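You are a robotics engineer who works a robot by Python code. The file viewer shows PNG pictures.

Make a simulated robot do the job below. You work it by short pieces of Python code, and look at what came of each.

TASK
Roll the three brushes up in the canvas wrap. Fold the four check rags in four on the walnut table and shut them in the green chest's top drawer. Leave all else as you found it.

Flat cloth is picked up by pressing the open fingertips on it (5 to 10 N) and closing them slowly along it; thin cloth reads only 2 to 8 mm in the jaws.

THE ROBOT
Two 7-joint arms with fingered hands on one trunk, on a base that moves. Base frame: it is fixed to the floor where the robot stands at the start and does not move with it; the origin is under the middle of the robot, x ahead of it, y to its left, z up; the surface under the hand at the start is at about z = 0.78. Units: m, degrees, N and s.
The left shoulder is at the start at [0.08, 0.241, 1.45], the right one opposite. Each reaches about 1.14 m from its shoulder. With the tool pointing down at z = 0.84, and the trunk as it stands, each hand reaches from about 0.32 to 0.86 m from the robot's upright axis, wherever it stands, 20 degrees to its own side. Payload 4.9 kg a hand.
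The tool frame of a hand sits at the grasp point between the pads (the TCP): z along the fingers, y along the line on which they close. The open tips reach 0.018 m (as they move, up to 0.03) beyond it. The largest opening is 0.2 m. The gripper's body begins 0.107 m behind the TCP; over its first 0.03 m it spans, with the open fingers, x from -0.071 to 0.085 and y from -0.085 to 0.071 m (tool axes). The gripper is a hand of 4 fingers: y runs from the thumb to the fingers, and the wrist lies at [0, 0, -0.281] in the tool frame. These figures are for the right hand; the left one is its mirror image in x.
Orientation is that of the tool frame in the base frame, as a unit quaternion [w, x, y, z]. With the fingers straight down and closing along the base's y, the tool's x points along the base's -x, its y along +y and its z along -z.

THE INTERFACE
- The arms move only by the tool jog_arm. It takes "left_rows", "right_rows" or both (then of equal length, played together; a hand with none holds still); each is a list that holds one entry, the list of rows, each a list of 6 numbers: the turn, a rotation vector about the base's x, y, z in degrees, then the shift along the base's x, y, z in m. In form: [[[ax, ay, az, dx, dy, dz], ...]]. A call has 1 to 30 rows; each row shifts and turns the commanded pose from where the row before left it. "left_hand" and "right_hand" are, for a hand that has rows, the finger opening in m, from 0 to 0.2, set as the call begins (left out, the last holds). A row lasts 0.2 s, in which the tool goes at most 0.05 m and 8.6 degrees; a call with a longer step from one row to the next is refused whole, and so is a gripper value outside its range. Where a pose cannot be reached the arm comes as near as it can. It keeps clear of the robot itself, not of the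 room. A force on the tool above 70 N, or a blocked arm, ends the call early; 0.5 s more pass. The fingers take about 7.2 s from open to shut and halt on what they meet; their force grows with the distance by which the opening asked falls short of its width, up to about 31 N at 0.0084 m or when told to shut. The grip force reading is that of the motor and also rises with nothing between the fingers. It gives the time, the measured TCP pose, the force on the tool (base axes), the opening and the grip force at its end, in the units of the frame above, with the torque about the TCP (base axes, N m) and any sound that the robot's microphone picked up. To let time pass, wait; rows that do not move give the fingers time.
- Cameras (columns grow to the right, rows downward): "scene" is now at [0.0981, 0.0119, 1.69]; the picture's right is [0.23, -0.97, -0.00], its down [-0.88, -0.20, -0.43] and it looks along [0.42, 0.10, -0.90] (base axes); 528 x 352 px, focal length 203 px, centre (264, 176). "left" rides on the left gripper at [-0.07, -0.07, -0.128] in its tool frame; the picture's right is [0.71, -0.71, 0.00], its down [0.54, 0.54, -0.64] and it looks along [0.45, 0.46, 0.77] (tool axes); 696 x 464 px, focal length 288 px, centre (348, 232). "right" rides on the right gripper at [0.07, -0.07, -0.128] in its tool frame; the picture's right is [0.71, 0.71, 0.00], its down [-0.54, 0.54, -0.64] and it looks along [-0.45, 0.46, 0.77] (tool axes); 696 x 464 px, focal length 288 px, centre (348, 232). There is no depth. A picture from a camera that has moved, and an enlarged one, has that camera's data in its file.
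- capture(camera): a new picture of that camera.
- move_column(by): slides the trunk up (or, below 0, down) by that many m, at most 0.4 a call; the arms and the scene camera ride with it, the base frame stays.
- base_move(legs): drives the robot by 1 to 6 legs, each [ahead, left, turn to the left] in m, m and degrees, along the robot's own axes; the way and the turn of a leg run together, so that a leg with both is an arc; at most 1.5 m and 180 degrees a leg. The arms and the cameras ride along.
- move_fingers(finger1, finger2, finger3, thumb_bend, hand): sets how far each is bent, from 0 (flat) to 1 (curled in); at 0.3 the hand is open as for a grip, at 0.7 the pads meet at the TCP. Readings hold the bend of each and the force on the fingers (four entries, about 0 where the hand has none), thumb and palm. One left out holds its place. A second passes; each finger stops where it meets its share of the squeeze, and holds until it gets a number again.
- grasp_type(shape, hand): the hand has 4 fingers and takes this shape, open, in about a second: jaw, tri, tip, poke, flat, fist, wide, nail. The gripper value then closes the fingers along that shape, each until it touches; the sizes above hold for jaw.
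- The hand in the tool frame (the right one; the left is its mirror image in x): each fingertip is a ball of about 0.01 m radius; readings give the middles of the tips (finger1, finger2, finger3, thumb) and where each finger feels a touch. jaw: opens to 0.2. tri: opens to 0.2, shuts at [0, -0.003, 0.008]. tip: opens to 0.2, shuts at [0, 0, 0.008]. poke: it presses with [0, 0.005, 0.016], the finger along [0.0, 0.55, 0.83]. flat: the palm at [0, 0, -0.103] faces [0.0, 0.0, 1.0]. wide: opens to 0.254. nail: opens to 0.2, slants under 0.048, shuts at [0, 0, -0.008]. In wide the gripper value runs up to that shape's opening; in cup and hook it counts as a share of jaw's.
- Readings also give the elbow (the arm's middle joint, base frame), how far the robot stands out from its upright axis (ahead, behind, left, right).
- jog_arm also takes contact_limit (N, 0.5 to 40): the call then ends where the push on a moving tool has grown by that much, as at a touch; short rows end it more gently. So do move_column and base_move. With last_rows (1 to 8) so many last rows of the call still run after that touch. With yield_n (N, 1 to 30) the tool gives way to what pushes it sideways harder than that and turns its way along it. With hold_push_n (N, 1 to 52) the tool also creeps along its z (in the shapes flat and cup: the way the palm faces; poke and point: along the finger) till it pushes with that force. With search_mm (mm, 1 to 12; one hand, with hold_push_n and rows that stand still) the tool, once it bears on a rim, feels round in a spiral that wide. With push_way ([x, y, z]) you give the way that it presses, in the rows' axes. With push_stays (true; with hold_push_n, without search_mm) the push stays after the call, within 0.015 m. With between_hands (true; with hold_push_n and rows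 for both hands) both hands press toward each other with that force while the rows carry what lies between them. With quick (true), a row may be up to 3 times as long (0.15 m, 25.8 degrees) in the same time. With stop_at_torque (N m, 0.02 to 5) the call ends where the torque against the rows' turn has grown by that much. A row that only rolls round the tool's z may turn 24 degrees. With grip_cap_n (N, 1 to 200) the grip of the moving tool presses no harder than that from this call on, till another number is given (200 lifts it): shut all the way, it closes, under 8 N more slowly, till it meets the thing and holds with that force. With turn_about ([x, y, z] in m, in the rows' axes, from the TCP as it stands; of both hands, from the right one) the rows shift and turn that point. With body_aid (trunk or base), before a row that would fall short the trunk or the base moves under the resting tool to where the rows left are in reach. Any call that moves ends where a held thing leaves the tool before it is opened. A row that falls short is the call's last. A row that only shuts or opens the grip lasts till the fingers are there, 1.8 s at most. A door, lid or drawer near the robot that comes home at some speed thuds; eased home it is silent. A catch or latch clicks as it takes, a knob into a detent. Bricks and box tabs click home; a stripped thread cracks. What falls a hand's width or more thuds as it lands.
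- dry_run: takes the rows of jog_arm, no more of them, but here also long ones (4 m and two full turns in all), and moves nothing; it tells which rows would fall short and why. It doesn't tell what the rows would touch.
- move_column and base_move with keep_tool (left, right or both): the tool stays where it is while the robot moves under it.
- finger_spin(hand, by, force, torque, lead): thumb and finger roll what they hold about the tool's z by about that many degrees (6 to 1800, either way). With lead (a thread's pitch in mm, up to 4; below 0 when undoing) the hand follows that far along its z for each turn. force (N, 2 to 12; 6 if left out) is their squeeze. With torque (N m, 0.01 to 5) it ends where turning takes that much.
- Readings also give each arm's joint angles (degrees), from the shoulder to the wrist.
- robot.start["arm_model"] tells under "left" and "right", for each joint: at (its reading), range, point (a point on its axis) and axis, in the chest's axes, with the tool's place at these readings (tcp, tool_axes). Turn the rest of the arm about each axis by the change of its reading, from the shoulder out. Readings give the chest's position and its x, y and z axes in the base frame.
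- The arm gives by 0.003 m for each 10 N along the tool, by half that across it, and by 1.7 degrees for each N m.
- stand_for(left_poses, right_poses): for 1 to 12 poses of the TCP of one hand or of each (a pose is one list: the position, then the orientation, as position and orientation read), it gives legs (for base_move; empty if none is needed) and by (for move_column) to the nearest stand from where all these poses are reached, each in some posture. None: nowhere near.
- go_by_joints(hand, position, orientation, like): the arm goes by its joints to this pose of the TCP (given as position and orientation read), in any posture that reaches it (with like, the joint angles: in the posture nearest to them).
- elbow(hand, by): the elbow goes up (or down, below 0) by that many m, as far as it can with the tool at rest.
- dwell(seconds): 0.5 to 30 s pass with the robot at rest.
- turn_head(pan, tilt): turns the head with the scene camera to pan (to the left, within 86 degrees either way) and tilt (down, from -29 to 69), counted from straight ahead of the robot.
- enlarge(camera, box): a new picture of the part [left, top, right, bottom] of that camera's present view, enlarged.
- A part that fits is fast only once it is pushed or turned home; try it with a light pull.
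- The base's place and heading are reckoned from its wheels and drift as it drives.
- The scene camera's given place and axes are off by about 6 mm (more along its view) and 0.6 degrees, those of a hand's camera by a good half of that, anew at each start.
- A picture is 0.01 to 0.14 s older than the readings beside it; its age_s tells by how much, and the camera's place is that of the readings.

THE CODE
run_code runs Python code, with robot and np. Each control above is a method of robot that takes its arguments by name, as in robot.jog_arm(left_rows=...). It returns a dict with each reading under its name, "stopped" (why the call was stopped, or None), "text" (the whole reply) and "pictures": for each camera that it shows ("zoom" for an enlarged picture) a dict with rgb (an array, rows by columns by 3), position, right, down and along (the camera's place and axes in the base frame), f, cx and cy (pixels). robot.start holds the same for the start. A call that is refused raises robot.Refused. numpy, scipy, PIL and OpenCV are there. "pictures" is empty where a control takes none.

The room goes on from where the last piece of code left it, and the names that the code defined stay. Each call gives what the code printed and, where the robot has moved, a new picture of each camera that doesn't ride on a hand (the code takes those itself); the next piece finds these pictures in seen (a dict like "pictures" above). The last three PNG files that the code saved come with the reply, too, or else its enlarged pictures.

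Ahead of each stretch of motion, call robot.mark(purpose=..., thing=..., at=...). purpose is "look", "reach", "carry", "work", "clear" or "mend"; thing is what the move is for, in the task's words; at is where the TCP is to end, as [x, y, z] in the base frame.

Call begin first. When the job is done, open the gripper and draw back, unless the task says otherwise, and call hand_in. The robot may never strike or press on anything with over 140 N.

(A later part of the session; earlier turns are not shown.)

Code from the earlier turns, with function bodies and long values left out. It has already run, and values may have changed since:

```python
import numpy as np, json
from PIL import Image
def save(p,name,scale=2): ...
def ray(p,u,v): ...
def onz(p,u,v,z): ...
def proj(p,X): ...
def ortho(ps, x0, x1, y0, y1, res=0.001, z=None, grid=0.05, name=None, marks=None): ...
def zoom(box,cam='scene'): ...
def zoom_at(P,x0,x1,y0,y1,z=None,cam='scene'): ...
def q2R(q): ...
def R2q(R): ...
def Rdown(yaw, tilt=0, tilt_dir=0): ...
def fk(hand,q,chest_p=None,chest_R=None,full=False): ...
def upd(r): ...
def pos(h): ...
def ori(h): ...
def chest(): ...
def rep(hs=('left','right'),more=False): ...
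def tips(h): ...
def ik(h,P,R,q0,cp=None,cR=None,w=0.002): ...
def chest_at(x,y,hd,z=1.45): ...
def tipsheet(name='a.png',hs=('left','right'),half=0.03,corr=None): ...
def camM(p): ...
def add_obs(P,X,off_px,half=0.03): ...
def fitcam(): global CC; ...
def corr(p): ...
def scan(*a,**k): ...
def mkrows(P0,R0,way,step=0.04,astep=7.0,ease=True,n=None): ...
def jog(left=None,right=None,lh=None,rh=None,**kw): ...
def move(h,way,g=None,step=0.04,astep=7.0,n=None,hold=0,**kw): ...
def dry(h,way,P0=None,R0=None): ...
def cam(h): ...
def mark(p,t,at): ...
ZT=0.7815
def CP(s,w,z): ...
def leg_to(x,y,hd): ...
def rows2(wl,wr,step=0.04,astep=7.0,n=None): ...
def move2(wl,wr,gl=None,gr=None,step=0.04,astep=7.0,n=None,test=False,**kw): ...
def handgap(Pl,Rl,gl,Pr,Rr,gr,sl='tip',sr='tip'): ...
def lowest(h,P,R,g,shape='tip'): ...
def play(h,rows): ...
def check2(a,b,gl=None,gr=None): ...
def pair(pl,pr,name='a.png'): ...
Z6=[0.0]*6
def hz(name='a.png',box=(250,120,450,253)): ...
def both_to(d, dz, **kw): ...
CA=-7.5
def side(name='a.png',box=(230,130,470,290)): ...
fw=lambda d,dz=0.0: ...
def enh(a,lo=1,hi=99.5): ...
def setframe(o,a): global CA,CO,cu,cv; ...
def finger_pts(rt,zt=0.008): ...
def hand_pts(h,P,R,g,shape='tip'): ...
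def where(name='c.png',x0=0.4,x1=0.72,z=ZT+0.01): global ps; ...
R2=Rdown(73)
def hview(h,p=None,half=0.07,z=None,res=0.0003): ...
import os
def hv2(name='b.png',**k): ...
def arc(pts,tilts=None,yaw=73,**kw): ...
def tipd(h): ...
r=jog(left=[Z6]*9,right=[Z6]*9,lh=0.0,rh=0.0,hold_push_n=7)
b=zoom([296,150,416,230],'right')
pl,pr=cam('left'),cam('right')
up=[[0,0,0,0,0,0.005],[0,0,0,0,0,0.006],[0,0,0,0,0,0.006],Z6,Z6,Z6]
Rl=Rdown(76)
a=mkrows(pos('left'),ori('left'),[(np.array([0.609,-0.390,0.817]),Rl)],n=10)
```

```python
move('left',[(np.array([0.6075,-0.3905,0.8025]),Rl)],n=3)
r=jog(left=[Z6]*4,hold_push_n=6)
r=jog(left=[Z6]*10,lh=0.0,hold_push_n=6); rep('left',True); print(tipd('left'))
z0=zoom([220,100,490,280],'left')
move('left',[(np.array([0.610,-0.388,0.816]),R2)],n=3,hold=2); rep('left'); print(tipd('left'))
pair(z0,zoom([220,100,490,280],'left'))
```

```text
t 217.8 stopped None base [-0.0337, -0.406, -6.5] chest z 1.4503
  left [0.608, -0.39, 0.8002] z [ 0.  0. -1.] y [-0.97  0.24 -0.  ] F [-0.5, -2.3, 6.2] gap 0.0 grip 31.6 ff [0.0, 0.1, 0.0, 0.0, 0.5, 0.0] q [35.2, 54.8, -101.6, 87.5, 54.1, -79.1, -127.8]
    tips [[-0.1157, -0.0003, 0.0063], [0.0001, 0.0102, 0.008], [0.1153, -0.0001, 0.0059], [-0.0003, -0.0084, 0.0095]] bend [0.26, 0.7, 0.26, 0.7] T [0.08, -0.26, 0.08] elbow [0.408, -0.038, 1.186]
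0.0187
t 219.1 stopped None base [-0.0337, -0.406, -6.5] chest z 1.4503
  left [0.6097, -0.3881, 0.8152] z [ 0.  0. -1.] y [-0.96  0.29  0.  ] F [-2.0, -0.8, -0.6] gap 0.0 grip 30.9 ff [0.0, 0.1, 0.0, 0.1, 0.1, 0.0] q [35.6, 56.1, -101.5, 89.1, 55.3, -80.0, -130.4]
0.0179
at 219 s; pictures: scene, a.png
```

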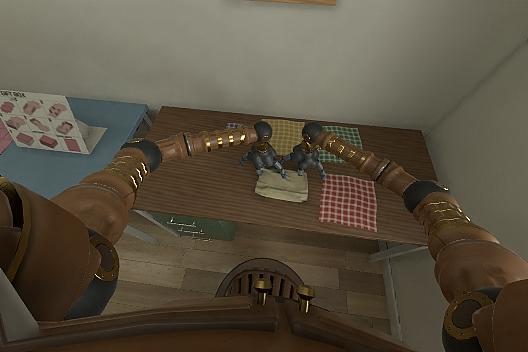

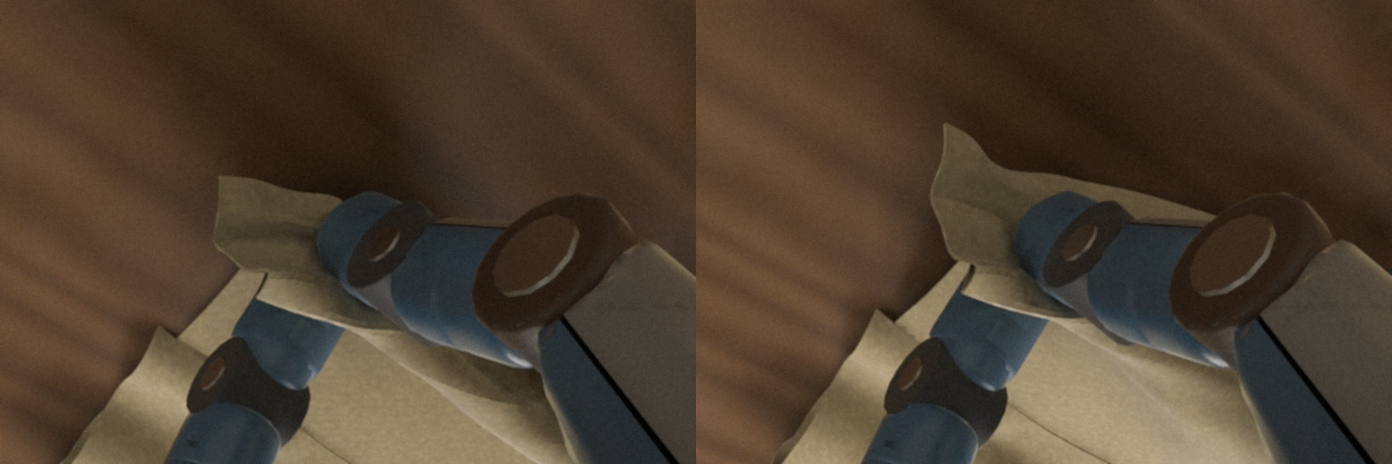

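```python
mark('work','canvas wrap',[0.47,-0.385,0.815])
move2([(np.array([0.635,-0.387,0.826]),R2)],[(np.array([0.655,-0.584,0.826]),R2)],step=0.01); rep()
where('c.png',0.42,0.76)
hz('a.png',box=(180,100,520,330))
```

```text
t 220.8 stopped None base [-0.0337, -0.406, -6.5] chest z 1.4503
  left [0.6349, -0.387, 0.8258] z [ 0.  0. -1.] y [-0.96  0.29  0.  ] F [-0.5, -2.5, 0.8] gap 0.0 grip 30.8 ff [0.1, 0.0, 0.1, 0.0, 0.0, 0.1] q [34.0, 57.3, -99.3, 86.0, 57.1, -80.0, -132.7]
  right [0.6556, -0.5836, 0.8261] z [-0.  0. -1.] y [-0.96  0.29  0.  ] F [-0.8, 0.4, -1.3] gap 0.0 grip 31.1 ff [0.0, 0.0, 0.1, 0.1, 0.0, 0.0] q [30.5, 54.1, -90.5, 77.8, 54.9, -82.3, -119.7]
at 221 s; pictures: scene, c.png, a.png
```

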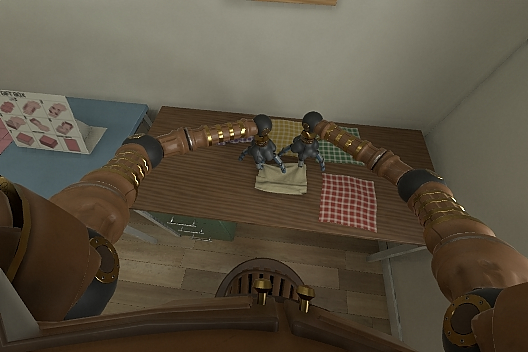

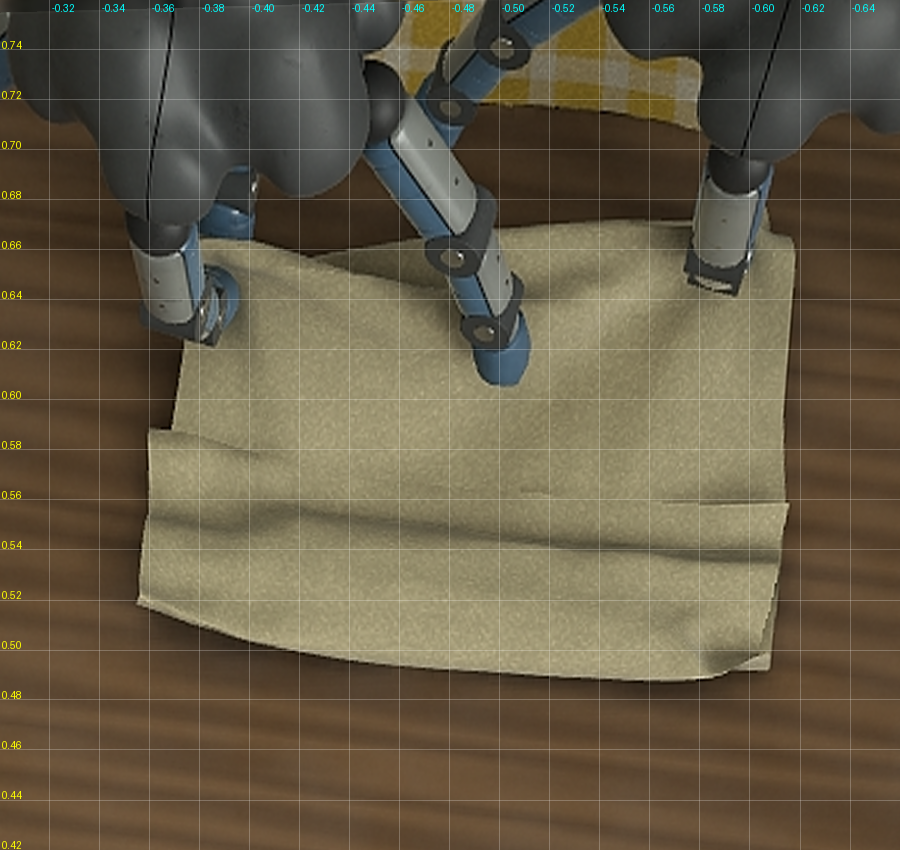

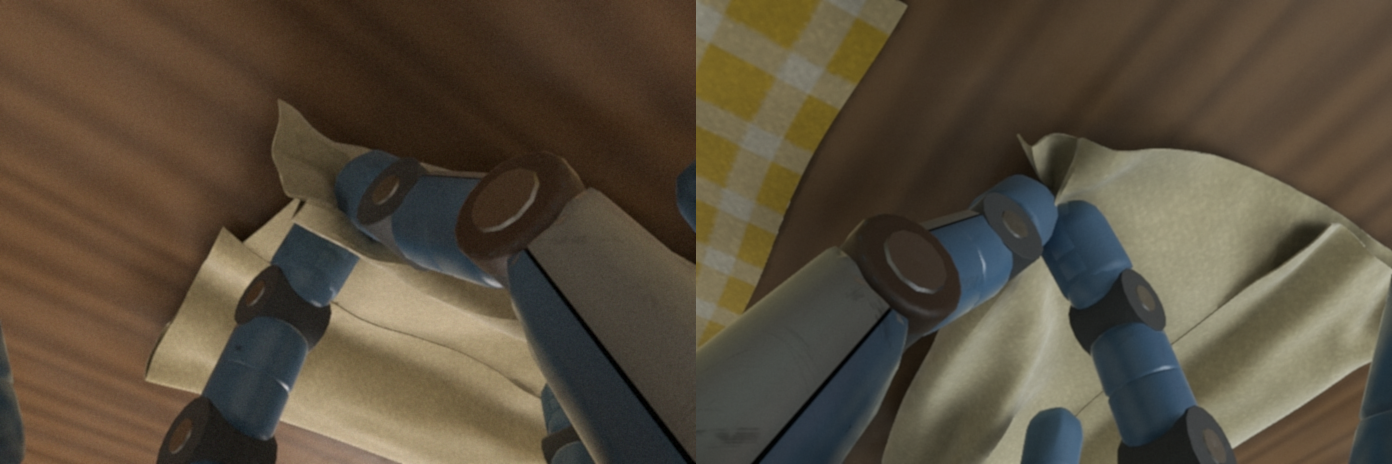

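```python
setframe([0.54,-0.485],-5.0)
Lp=[(0.622,0.853,73,-3),(0.595,0.875,72,0),(0.558,0.882,70,6),(0.522,0.872,68,14),(0.497,0.85,66,22),(0.483,0.829,64,28)]
Rp=[(0.632,0.868,73,-3),(0.593,0.902,72,0),(0.542,0.913,70,6),(0.495,0.897,68,14),(0.464,0.863,66,22),(0.448,0.829,64,28)]
wl=[(np.array([x,-0.387+(0.635-x)*0.06,z]),Rdown(yw,t,CA)) for x,z,yw,t in Lp]
wr=[(np.array([x,-0.584+(0.655-x)*0.05,z]),Rdown(yw,t,CA)) for x,z,yw,t in Rp]
a,b=rows2(wl,wr,step=0.014); print(len(a),check2(a,b)); print(lowest('left',*wl[-1],0),lowest('right',*wr[-1],0))
print(robot.dry_run(left_rows=[a],right_rows=[b])['text'][:200])
jog(left=a,right=b); rep()
where('c.png',0.38,0.7)
hz('a.png',box=(180,60,520,290))
```

```text
23 [0.052 0.05  0.047 0.045 0.045 0.043 0.041 0.04  0.04  0.038 0.037 0.036
 0.035 0.034 0.033 0.032 0.031 0.031 0.031 0.031 0.032 0.032 0.032]
0.7943543048904246 0.7943543048904246
every row is in reach
left fingertips at the last pose, as now bent (base frame): [[0.533, -0.274, 0.842], [0.479, -0.376, 0.818], [0.439, -0.482, 0.805], [0.492, -0.381, 0.824]]
right fingertips at t
t 229.7 stopped None base [-0.0337, -0.406, -6.5] chest z 1.4508
  left [0.4825, -0.3783, 0.829] z [ 0.47 -0.05 -0.88] y [-0.79  0.43 -0.44] F [0.9, -1.5, 1.9] gap 0.0 grip 31.0 ff [0.0, 0.0, 0.0, 0.0, 0.0, 0.0] q [49.4, 54.9, -128.9, 120.3, 11.6, -81.5, -108.0]
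  right [0.4474, -0.5744, 0.8287] z [ 0.47 -0.05 -0.88] y [-0.79  0.43 -0.44] F [1.5, -0.9, 1.1] gap 0.0 grip 30.9 ff [0.0, 0.1, 0.0, 0.0, 0.0, 0.0] q [64.0, 47.7, -131.1, 122.9, 6.3, -81.4, -80.7]
at 230 s; pictures: scene, c.png, a.png
```

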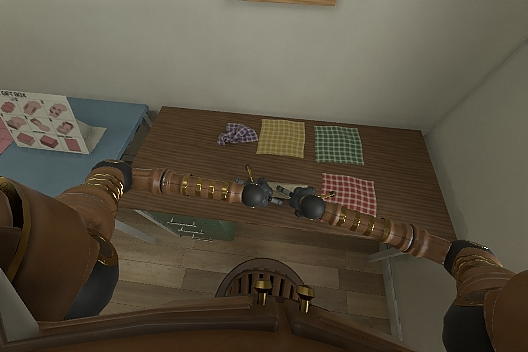

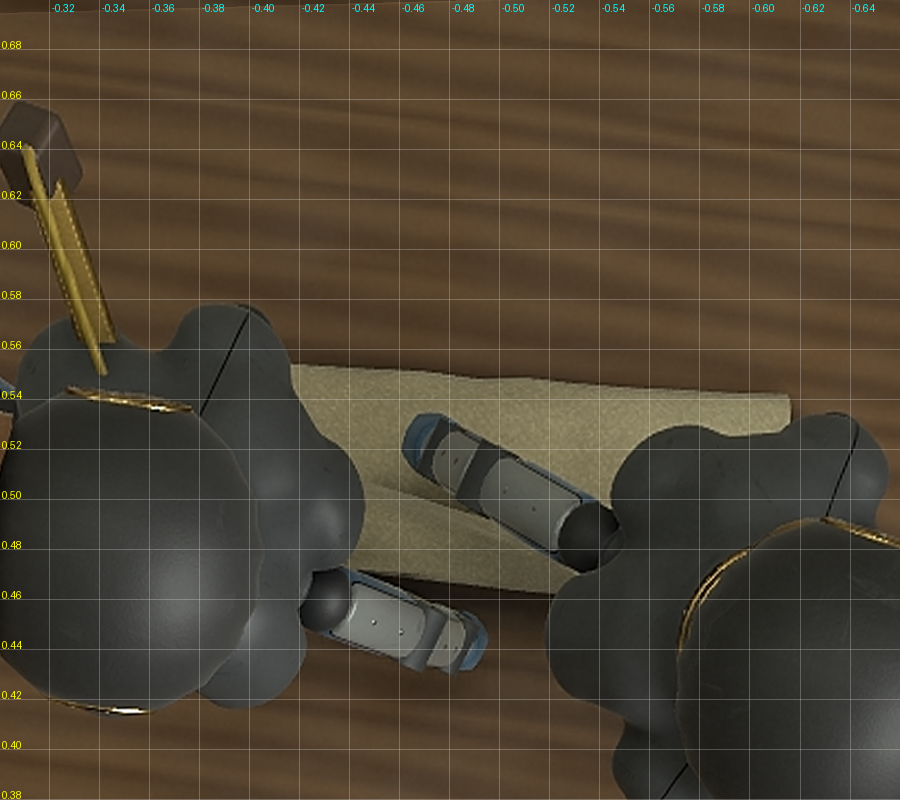

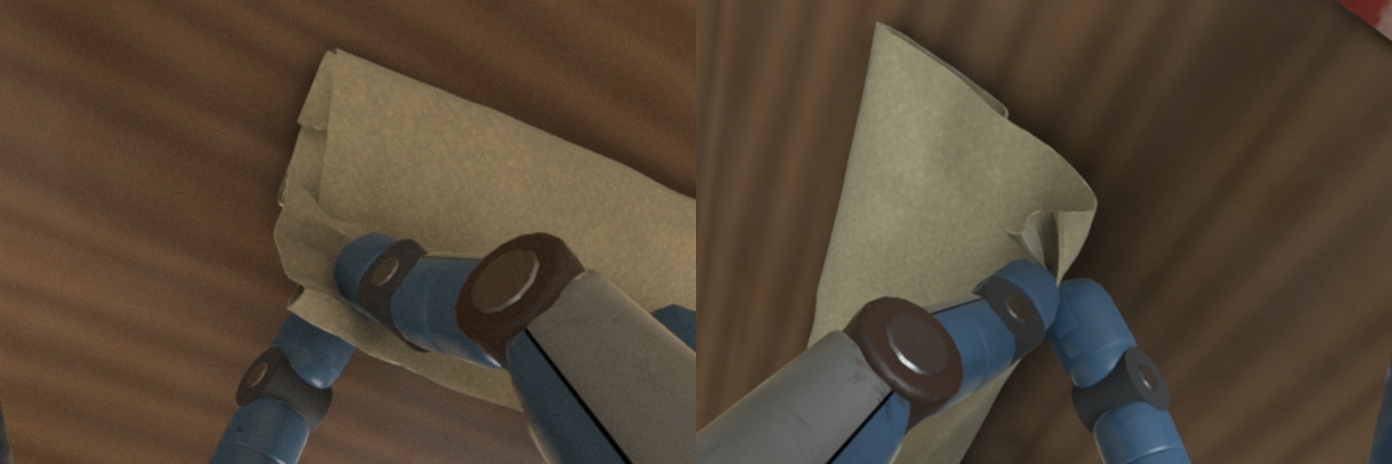

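```python
mark('clear','canvas wrap',[0.43,-0.37,0.83])
r=jog(left=[Z6]*3,right=[Z6]*3,lh=0.014,rh=0.014); rep()
hz('a.png',box=(180,60,520,290))
where('c.png',0.38,0.7)
```

```text
t 231.0 stopped None base [-0.0337, -0.406, -6.5] chest z 1.4508
  left [0.4827, -0.3783, 0.8291] z [ 0.47 -0.05 -0.88] y [-0.79  0.43 -0.44] F [0.5, -1.2, 1.8] gap 0.0149 grip 0.1 ff [0.0, 0.0, 0.0, 0.1, 0.1, 0.0] q [49.5, 54.9, -128.8, 120.4, 11.7, -81.5, -108.0]
  right [0.4477, -0.5744, 0.829] z [ 0.47 -0.05 -0.88] y [-0.79  0.43 -0.44] F [1.3, -1.1, 0.9] gap 0.013 grip 0.0 ff [0.1, 0.0, 0.1, 0.0, 0.1, 0.1] q [64.0, 47.7, -131.0, 122.9, 6.3, -81.5, -80.8]
at 231 s; pictures: scene, a.png, c.png
```

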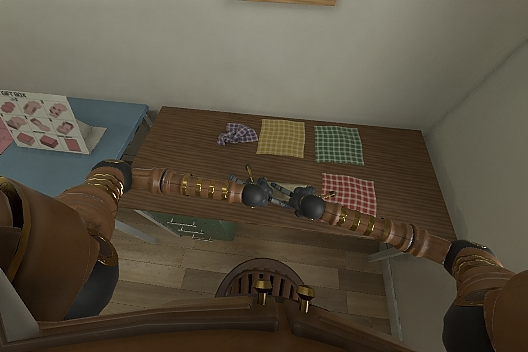

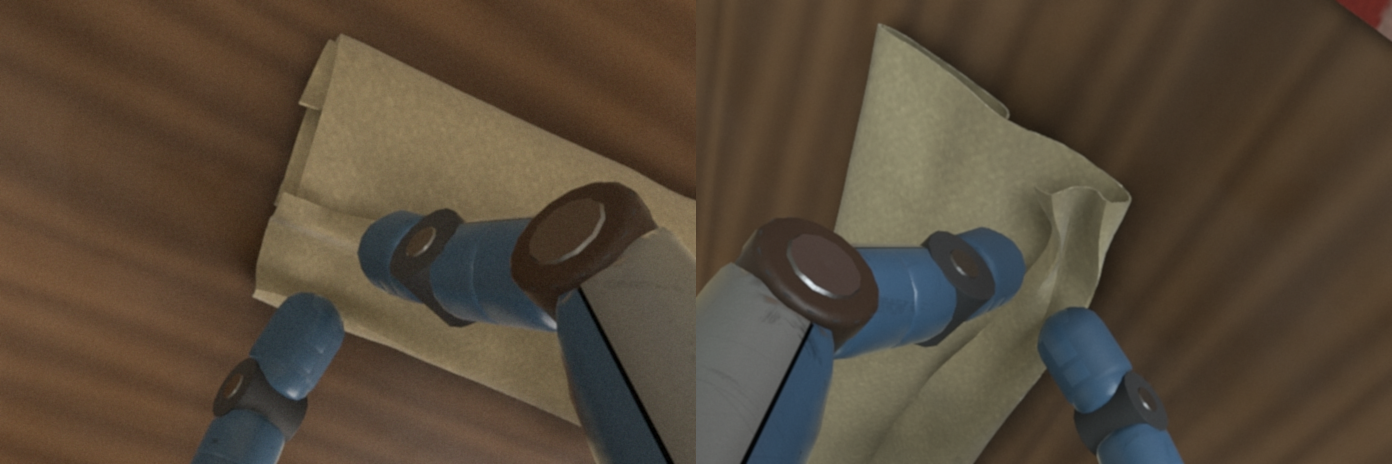

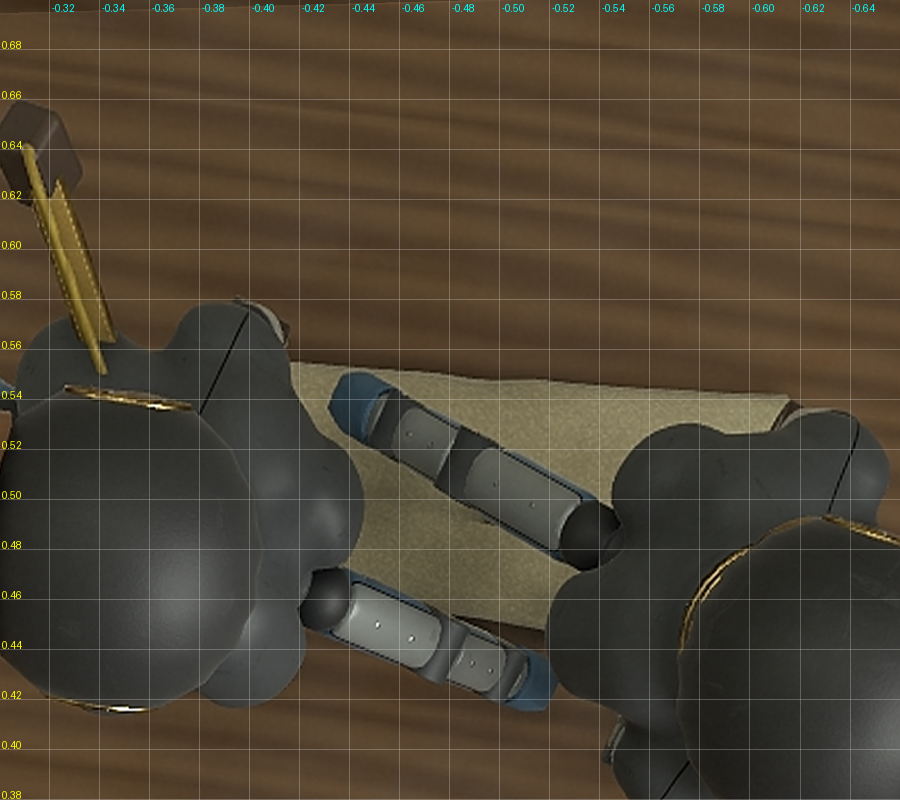

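```python
pl,pr=cam('left'),cam('right')
a=hview('left',dict(pl,rgb=enh(pl['rgb'],10)),half=0.08,z=ZT+0.008); b=hview('right',dict(pr,rgb=enh(pr['rgb'],10)),half=0.08,z=ZT+0.008); os.remove('_t.png')
Image.fromarray(np.hstack([a,b])).save('a.png'); pair(pl,pr,'b.png')
print(tips('left'),tips('right'))
```

```text
[[ 0.53571111 -0.24619709  0.86442327]
 [ 0.47324993 -0.37149152  0.81515902]
 [ 0.41725161 -0.50893717  0.81690584]
 [ 0.4995494  -0.3862034   0.83025071]] [[ 0.38210621 -0.70505597  0.81735172]
 [ 0.43803525 -0.56768234  0.81356123]
 [ 0.50037371 -0.44261028  0.86512533]
 [ 0.46540155 -0.58213918  0.82835939]]
at 231 s; pictures: a.png, b.png
```

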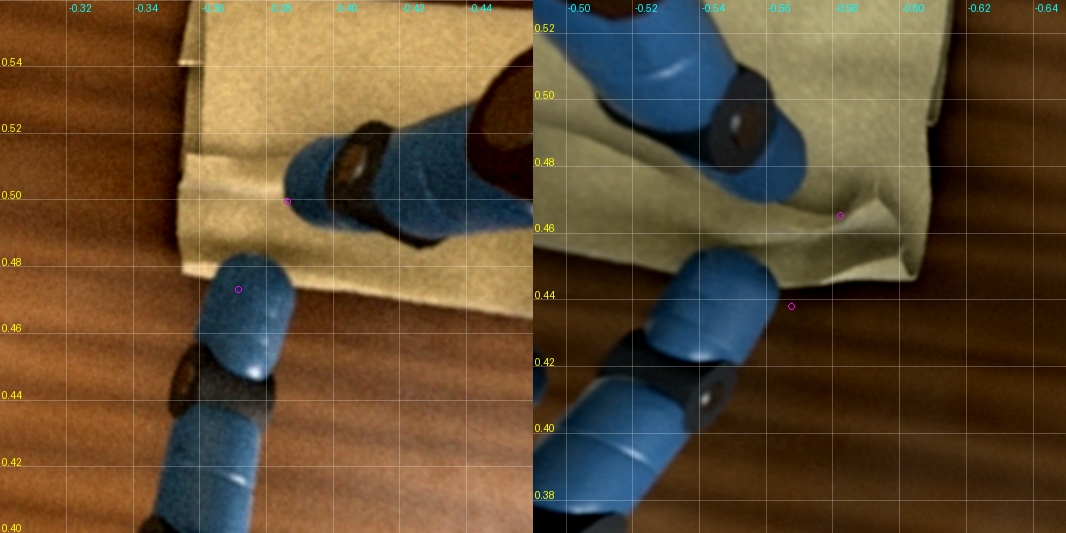

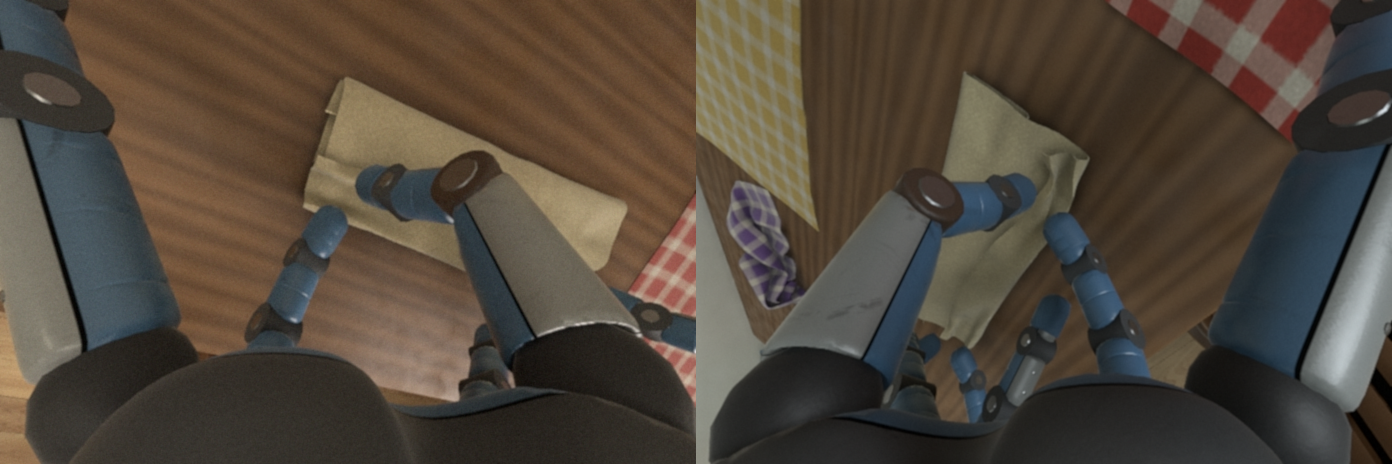

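```python
mark('work','canvas wrap',[0.44,-0.385,0.812])
Rs=Rdown(67,27,CA); off=Rs.apply([0,0.0225,0.008])
def tipw(pts): return [(np.array(p)-off,Rs) for p in pts]
wl=tipw([(0.497,-0.38,0.815),(0.507,-0.383,0.800),(0.495,-0.382,0.7965),(0.47,-0.38,0.7955),(0.425,-0.376,0.7955)])
wr=tipw([(0.47,-0.569,0.816),(0.484,-0.569,0.800),(0.472,-0.568,0.796),(0.447,-0.566,0.7955),(0.402,-0.562,0.7955)])
a,b=rows2(wl,wr,step=0.008); print(len(a),check2(a,b,0.025,0.025).min(),lowest('left',*wl[-1],0.025),lowest('right',*wr[-1],0.025))
jog(left=a,right=b,lh=0.025,rh=0.025); rep()
pl,pr=cam('left'),cam('right'); pair(pl,pr,'b.png')
where('c.png',0.38,0.7)
```

```text
20 0.012 0.7855 0.7855
t 235.5 stopped None base [-0.0337, -0.406, -6.5] chest z 1.4503
  left [0.4404, -0.3837, 0.8124] z [ 0.46 -0.04 -0.89] y [-0.82  0.38 -0.43] F [-1.2, -3.0, 1.2] gap 0.0257 grip 0.2 ff [0.0, 0.0, 0.0, 0.0, 0.1, 0.0] q [50.2, 51.4, -132.5, 121.2, 8.0, -84.6, -103.0]
  right [0.4169, -0.5705, 0.812] z [ 0.46 -0.03 -0.89] y [-0.82  0.38 -0.43] F [0.4, -0.1, 1.0] gap 0.0248 grip 0.0 ff [0.0, 0.0, 0.0, 0.0, 0.0, 0.0] q [65.4, 48.4, -136.0, 123.6, 4.3, -79.9, -80.8]
at 236 s; pictures: scene, b.png, c.png
```

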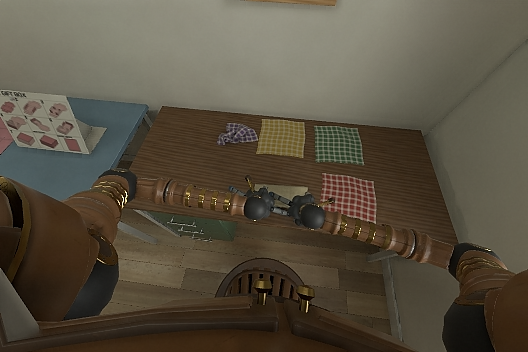

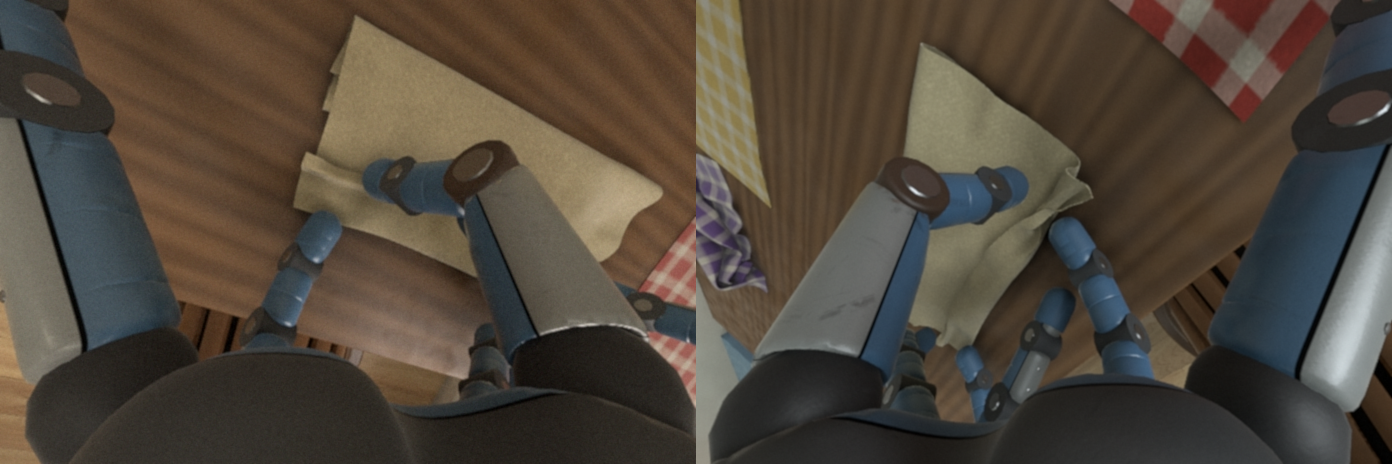

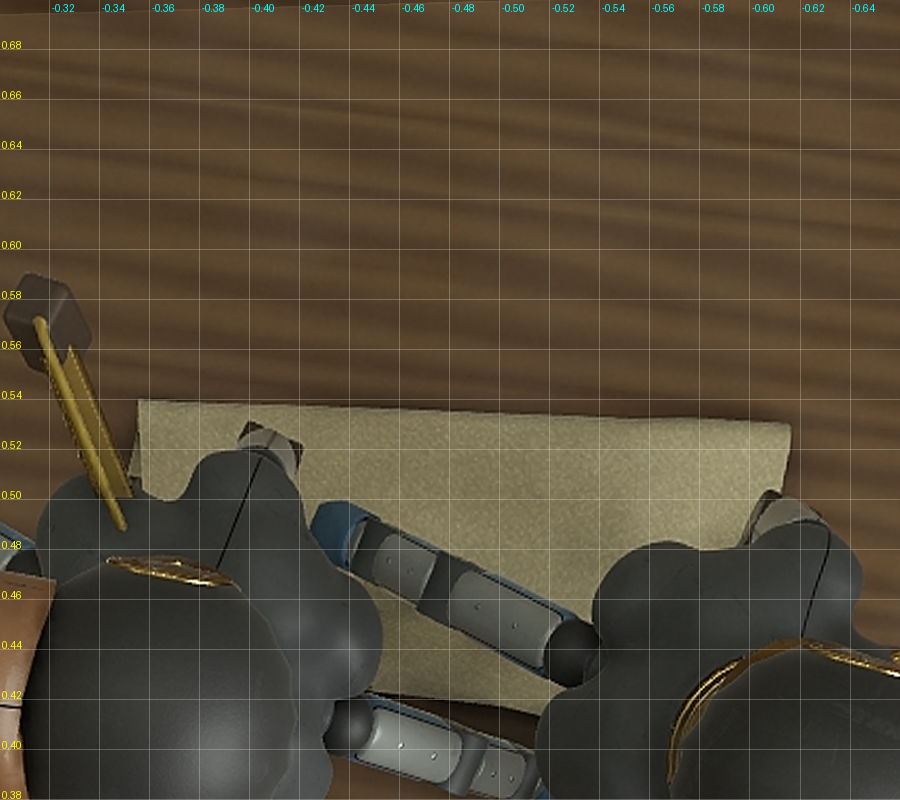

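```python
setframe([0.512,-0.485],-2.5)
mark('reach','canvas wrap',[0.512,-0.485,0.803])
P0l,P0r=pos('left'),pos('right')
RobR=Rdown(CA+45,35,CA+90); PobR=np.array([0.50,-0.76,0.885])
Rj=Rdown(CA+135)
wl=[(P0l+[0,0.003,0.035],ori('left')),(np.array([0.47,-0.39,0.885]),Rdown(95,8,CA))]
wr=[(P0r+[0,-0.003,0.035],ori('right')),(np.array([0.47,-0.70,0.885]),Rdown(55,15,60)),(PobR,RobR)]
a,b=rows2(wl,wr,step=0.03); print(len(a),check2(a,b,None,0.12).min(),lowest('right',PobR,RobR,0.12))
jog(left=a,right=b,rh=0.12)
upd(robot.grasp_type(shape='jaw',hand='left'))
where('c.png',0.36,0.66)
move('left',[(CP(0,0,0.85),Rj)],g=0.108,n=16); rep()
pl=cam('left'); save(pl,'a.png',1.3)
def sideR(name='b.png',box=(200,90,500,290)):
    z=zoom(box,'right'); im=np.clip(z['rgb'][::-1,::-1]*1.35,0,255).astype(np.uint8)
    if name: Image.fromarray(im).save(name)
    return im
_=sideR()
```

```text
12 0.015 0.8264343275755516
t 243.8 stopped None base [-0.0337, -0.406, -6.5] chest z 1.4499
  left [0.5122, -0.485, 0.8494] z [ 0.  0. -1.] y [-0.73 -0.68  0.  ] F [-0.4, 0.2, 1.3] gap 0.1073 grip 0.1 ff [0.0, 0.0, 0.0, 0.0, 0.1, 0.1] q [29.4, 34.2, -83.1, 99.3, 34.6, -101.4, -70.6]
  right [0.4998, -0.7597, 0.8838] z [ 0.02  0.57 -0.82] y [-0.68  0.61  0.41] F [2.1, -1.2, 0.0] gap 0.1197 grip 0.1 ff [0.0, 0.1, 0.1, 0.0, 0.1, 0.1] q [77.8, 57.5, -104.6, 96.8, 89.7, -70.4, -121.7]
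at 244 s; pictures: scene, c.png, a.png, b.png
```

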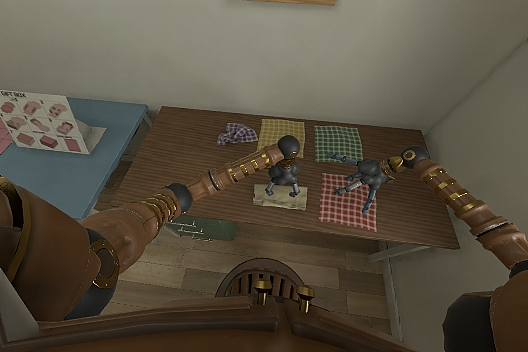

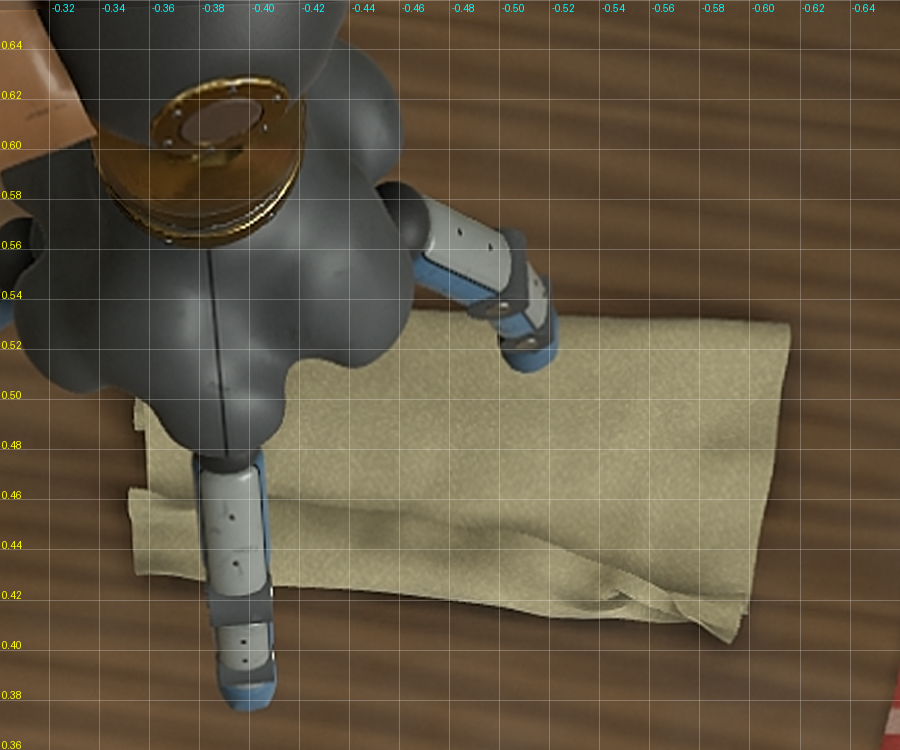

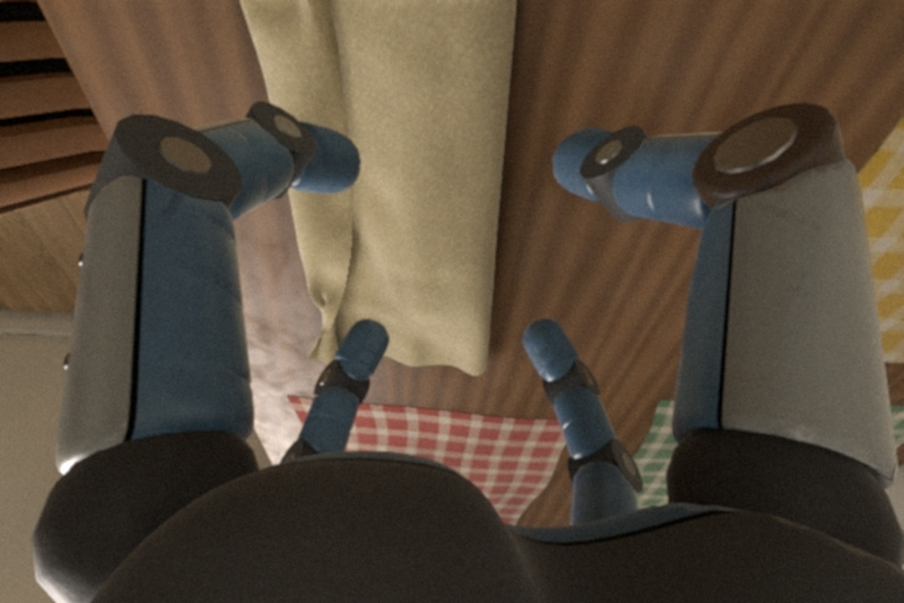

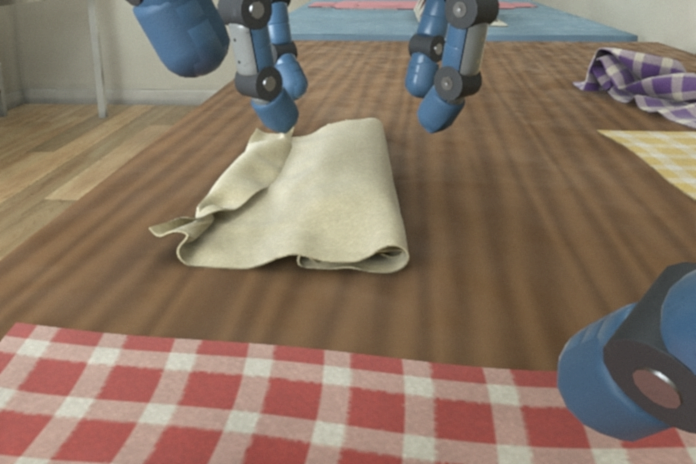

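```python
move('left',[(np.array([0.5125,-0.482,0.812]),Rj),(np.array([0.5125,-0.482,0.8025]),Rj)],step=0.012); rep('left')
mark('work','canvas wrap',[0.47,-0.38,0.805])
r=jog(left=[Z6]*12,lh=0.0,grip_cap_n=6); rep('left',True)
s0=sideR(None)
move('left',[(np.array([0.514,-0.482,0.82]),Rj)],step=0.006); rep('left',True)
s1=sideR(None)
Image.fromarray(np.hstack([s0,s1])).save('b.png'); save(cam('left'),'a.png',1.3)
```

```text
t 245.3 stopped None base [-0.0337, -0.406, -6.5] chest z 1.4499
  left [0.5122, -0.4817, 0.8027] z [-0.  0. -1.] y [-0.74 -0.67  0.  ] F [2.3, -1.0, 2.6] gap 0.1073 grip 0.0 ff [0.0, 0.0, 0.0, 0.1, 0.0, 0.1] q [30.4, 32.4, -85.3, 94.6, 32.5, -96.3, -73.2]
t 249.9 stopped None base [-0.0337, -0.406, -6.5] chest z 1.4499
  left [0.5117, -0.482, 0.8056] z [-0.  0. -1.] y [-0.74 -0.67  0.  ] F [-2.1, -0.7, 8.8] gap 0.0595 grip 4.7 ff [0.0, 0.0, 0.9, 0.0, 1.6, 0.0] q [30.3, 32.5, -85.2, 94.8, 32.6, -96.6, -73.1]
    tips [[-0.036, 0.0041, 0.0072], [-0.004, 0.0371, 0.0072], [0.0363, -0.0035, 0.007], [0.0, -0.0376, 0.0073]] bend [0.6, 0.59, 0.59, 0.58] T [0.06, -0.09, -0.12] elbow [0.312, -0.115, 1.075]
t 251.2 stopped None base [-0.0337, -0.406, -6.5] chest z 1.4499
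  left [0.5139, -0.4822, 0.8172] z [-0.  0. -1.] y [-0.73 -0.68 -0.  ] F [0.0, -2.3, 0.4] gap 0.0573 grip 5.8 ff [3.7, 2.9, 3.9, 0.0, 3.1, 0.0] q [30.0, 33.0, -84.4, 95.9, 33.1, -98.0, -72.3]
    tips [[-0.0346, 0.0037, 0.0075], [-0.0039, 0.0358, 0.0068], [0.0363, -0.0035, 0.007], [-0.0003, -0.0369, 0.0073]] bend [0.6, 0.6, 0.6, 0.58] T [0.21, 0.0, 0.02] elbow [0.315, -0.115, 1.077]
at 251 s; pictures: scene, b.png, a.png
```

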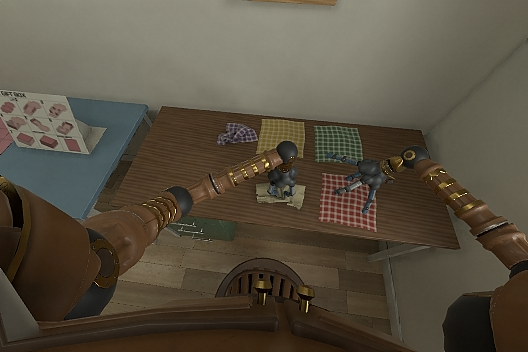

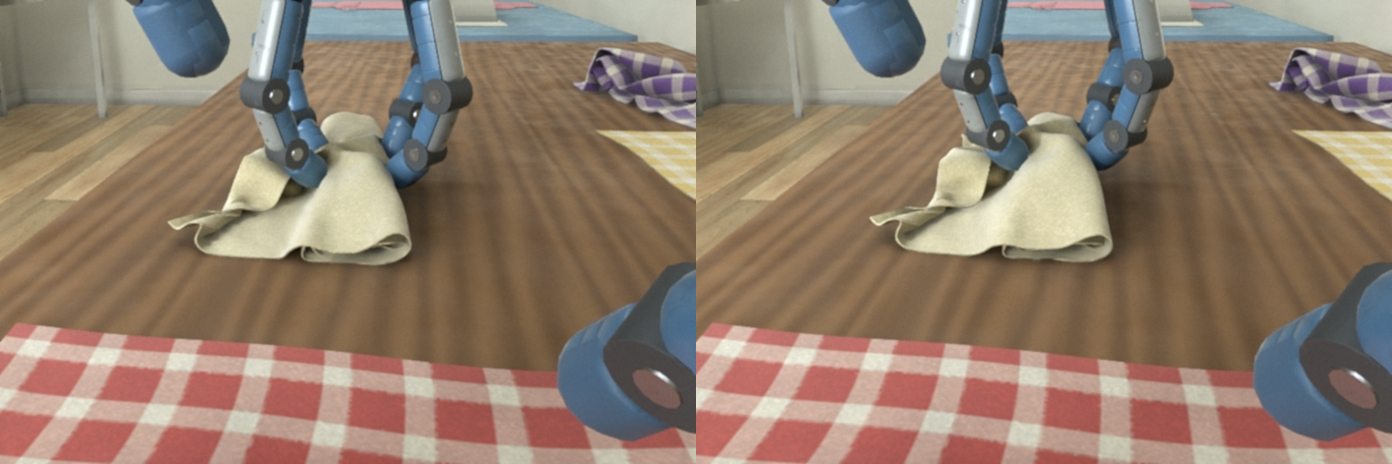

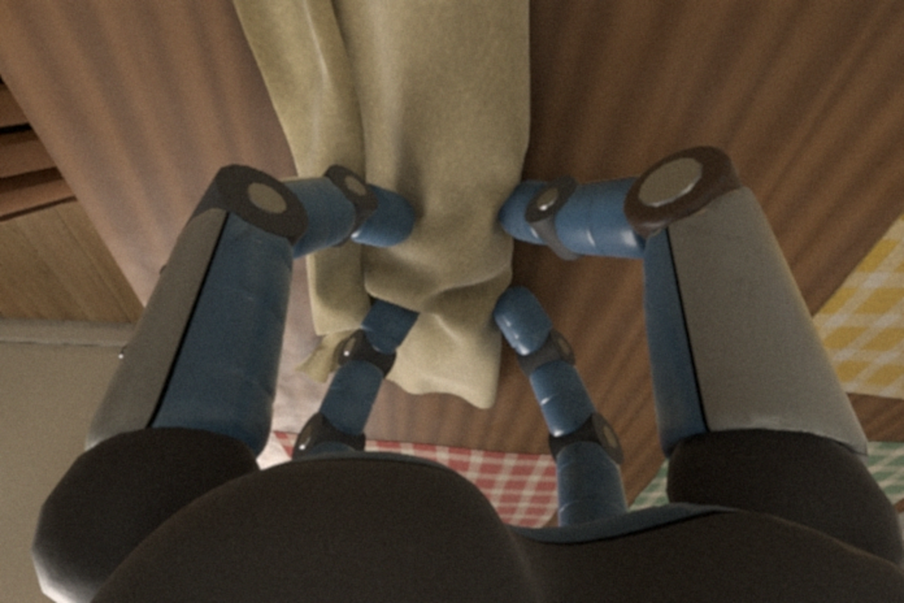

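```python
move('left',[(np.array([0.522,-0.465,0.86]),Rj),(np.array([0.535,-0.42,0.892]),Rj)],step=0.014); rep('left',True)
s0=sideR('b.png',(180,130,500,343)); save(cam('left'),'a.png',1.3)
save(zoom([225,150,325,220]),'c.png')
```

```text
t 253.5 stopped None base [-0.0337, -0.406, -6.5] chest z 1.4499
  left [0.5354, -0.42, 0.8925] z [-0.   -0.01 -1.  ] y [-0.74 -0.67  0.  ] F [-0.3, -1.7, -0.7] gap 0.057 grip 6.2 ff [3.7, 2.8, 3.8, 0.0, 3.3, 0.0] q [38.6, 35.6, -83.3, 105.7, 37.2, -106.0, -75.9]
    tips [[-0.0349, 0.0028, 0.0081], [-0.0039, 0.0358, 0.0068], [0.0363, -0.0035, 0.007], [-0.0003, -0.0369, 0.0073]] bend [0.6, 0.6, 0.6, 0.58] T [0.32, -0.07, 0.18] elbow [0.318, -0.07, 1.089]
at 254 s; pictures: scene, b.png, a.png, c.png
```

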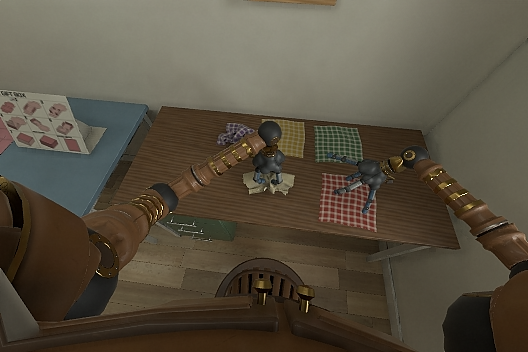

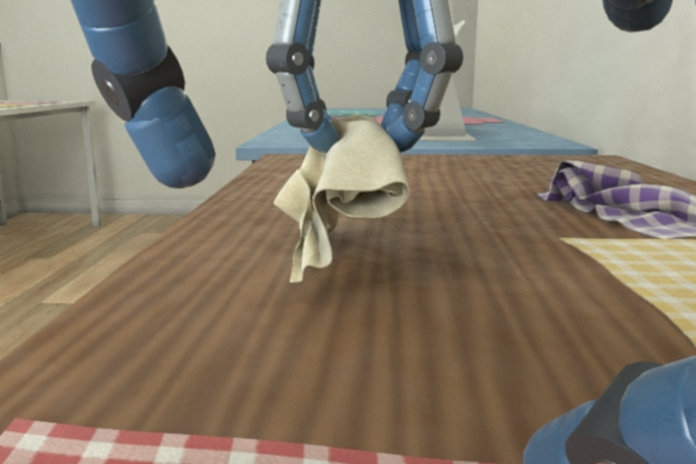

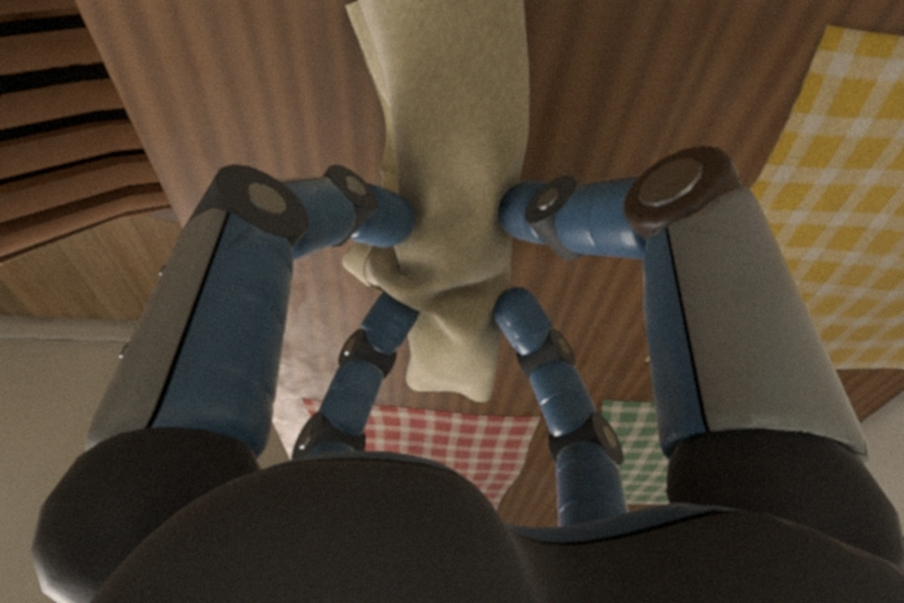

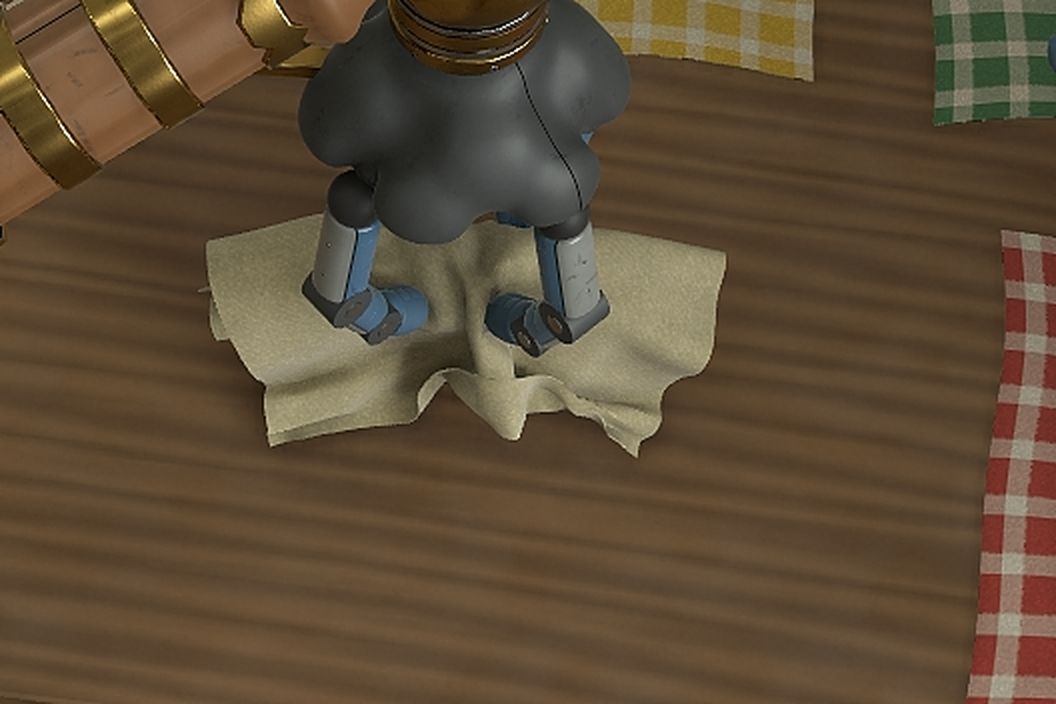

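```python
Rj2=Rdown(-5.5+135)
move('left',[(np.array([0.542,-0.385,0.858]),Rj2),(np.array([0.525,-0.376,0.835]),Rj2),(np.array([0.50,-0.372,0.821]),Rj2)],step=0.012); rep('left')
s0=sideR(None,(200,150,470,330))
move('left',[(np.array([0.465,-0.369,0.814]),Rj2)],step=0.009); rep('left')
s1=sideR(None,(200,150,470,330))
Image.fromarray(np.hstack([s0,s1])).save('b.png'); save(cam('left'),'a.png',1.3)
save(zoom([215,160,315,230]),'c.png')
```

```text
t 256.4 stopped None base [-0.0337, -0.406, -6.5] chest z 1.4499
  left [0.5001, -0.3718, 0.8203] z [ 0.01  0.   -1.  ] y [-0.77 -0.64 -0.01] F [1.0, -0.6, 1.9] gap 0.057 grip 6.3 ff [3.7, 2.9, 3.9, 0.1, 3.2, 0.0] q [54.3, 31.4, -98.0, 106.6, 31.1, -100.0, -82.9]
t 257.9 stopped None base [-0.0337, -0.406, -6.5] chest z 1.4499
  left [0.4646, -0.3693, 0.8152] z [-0. -0. -1.] y [-0.77 -0.64  0.  ] F [1.9, -2.5, 1.6] gap 0.057 grip 5.9 ff [3.6, 2.8, 3.9, 0.0, 3.3, 0.2] q [60.6, 30.5, -105.1, 110.5, 30.0, -100.0, -81.3]
at 258 s; pictures: scene, b.png, a.png, c.png
```

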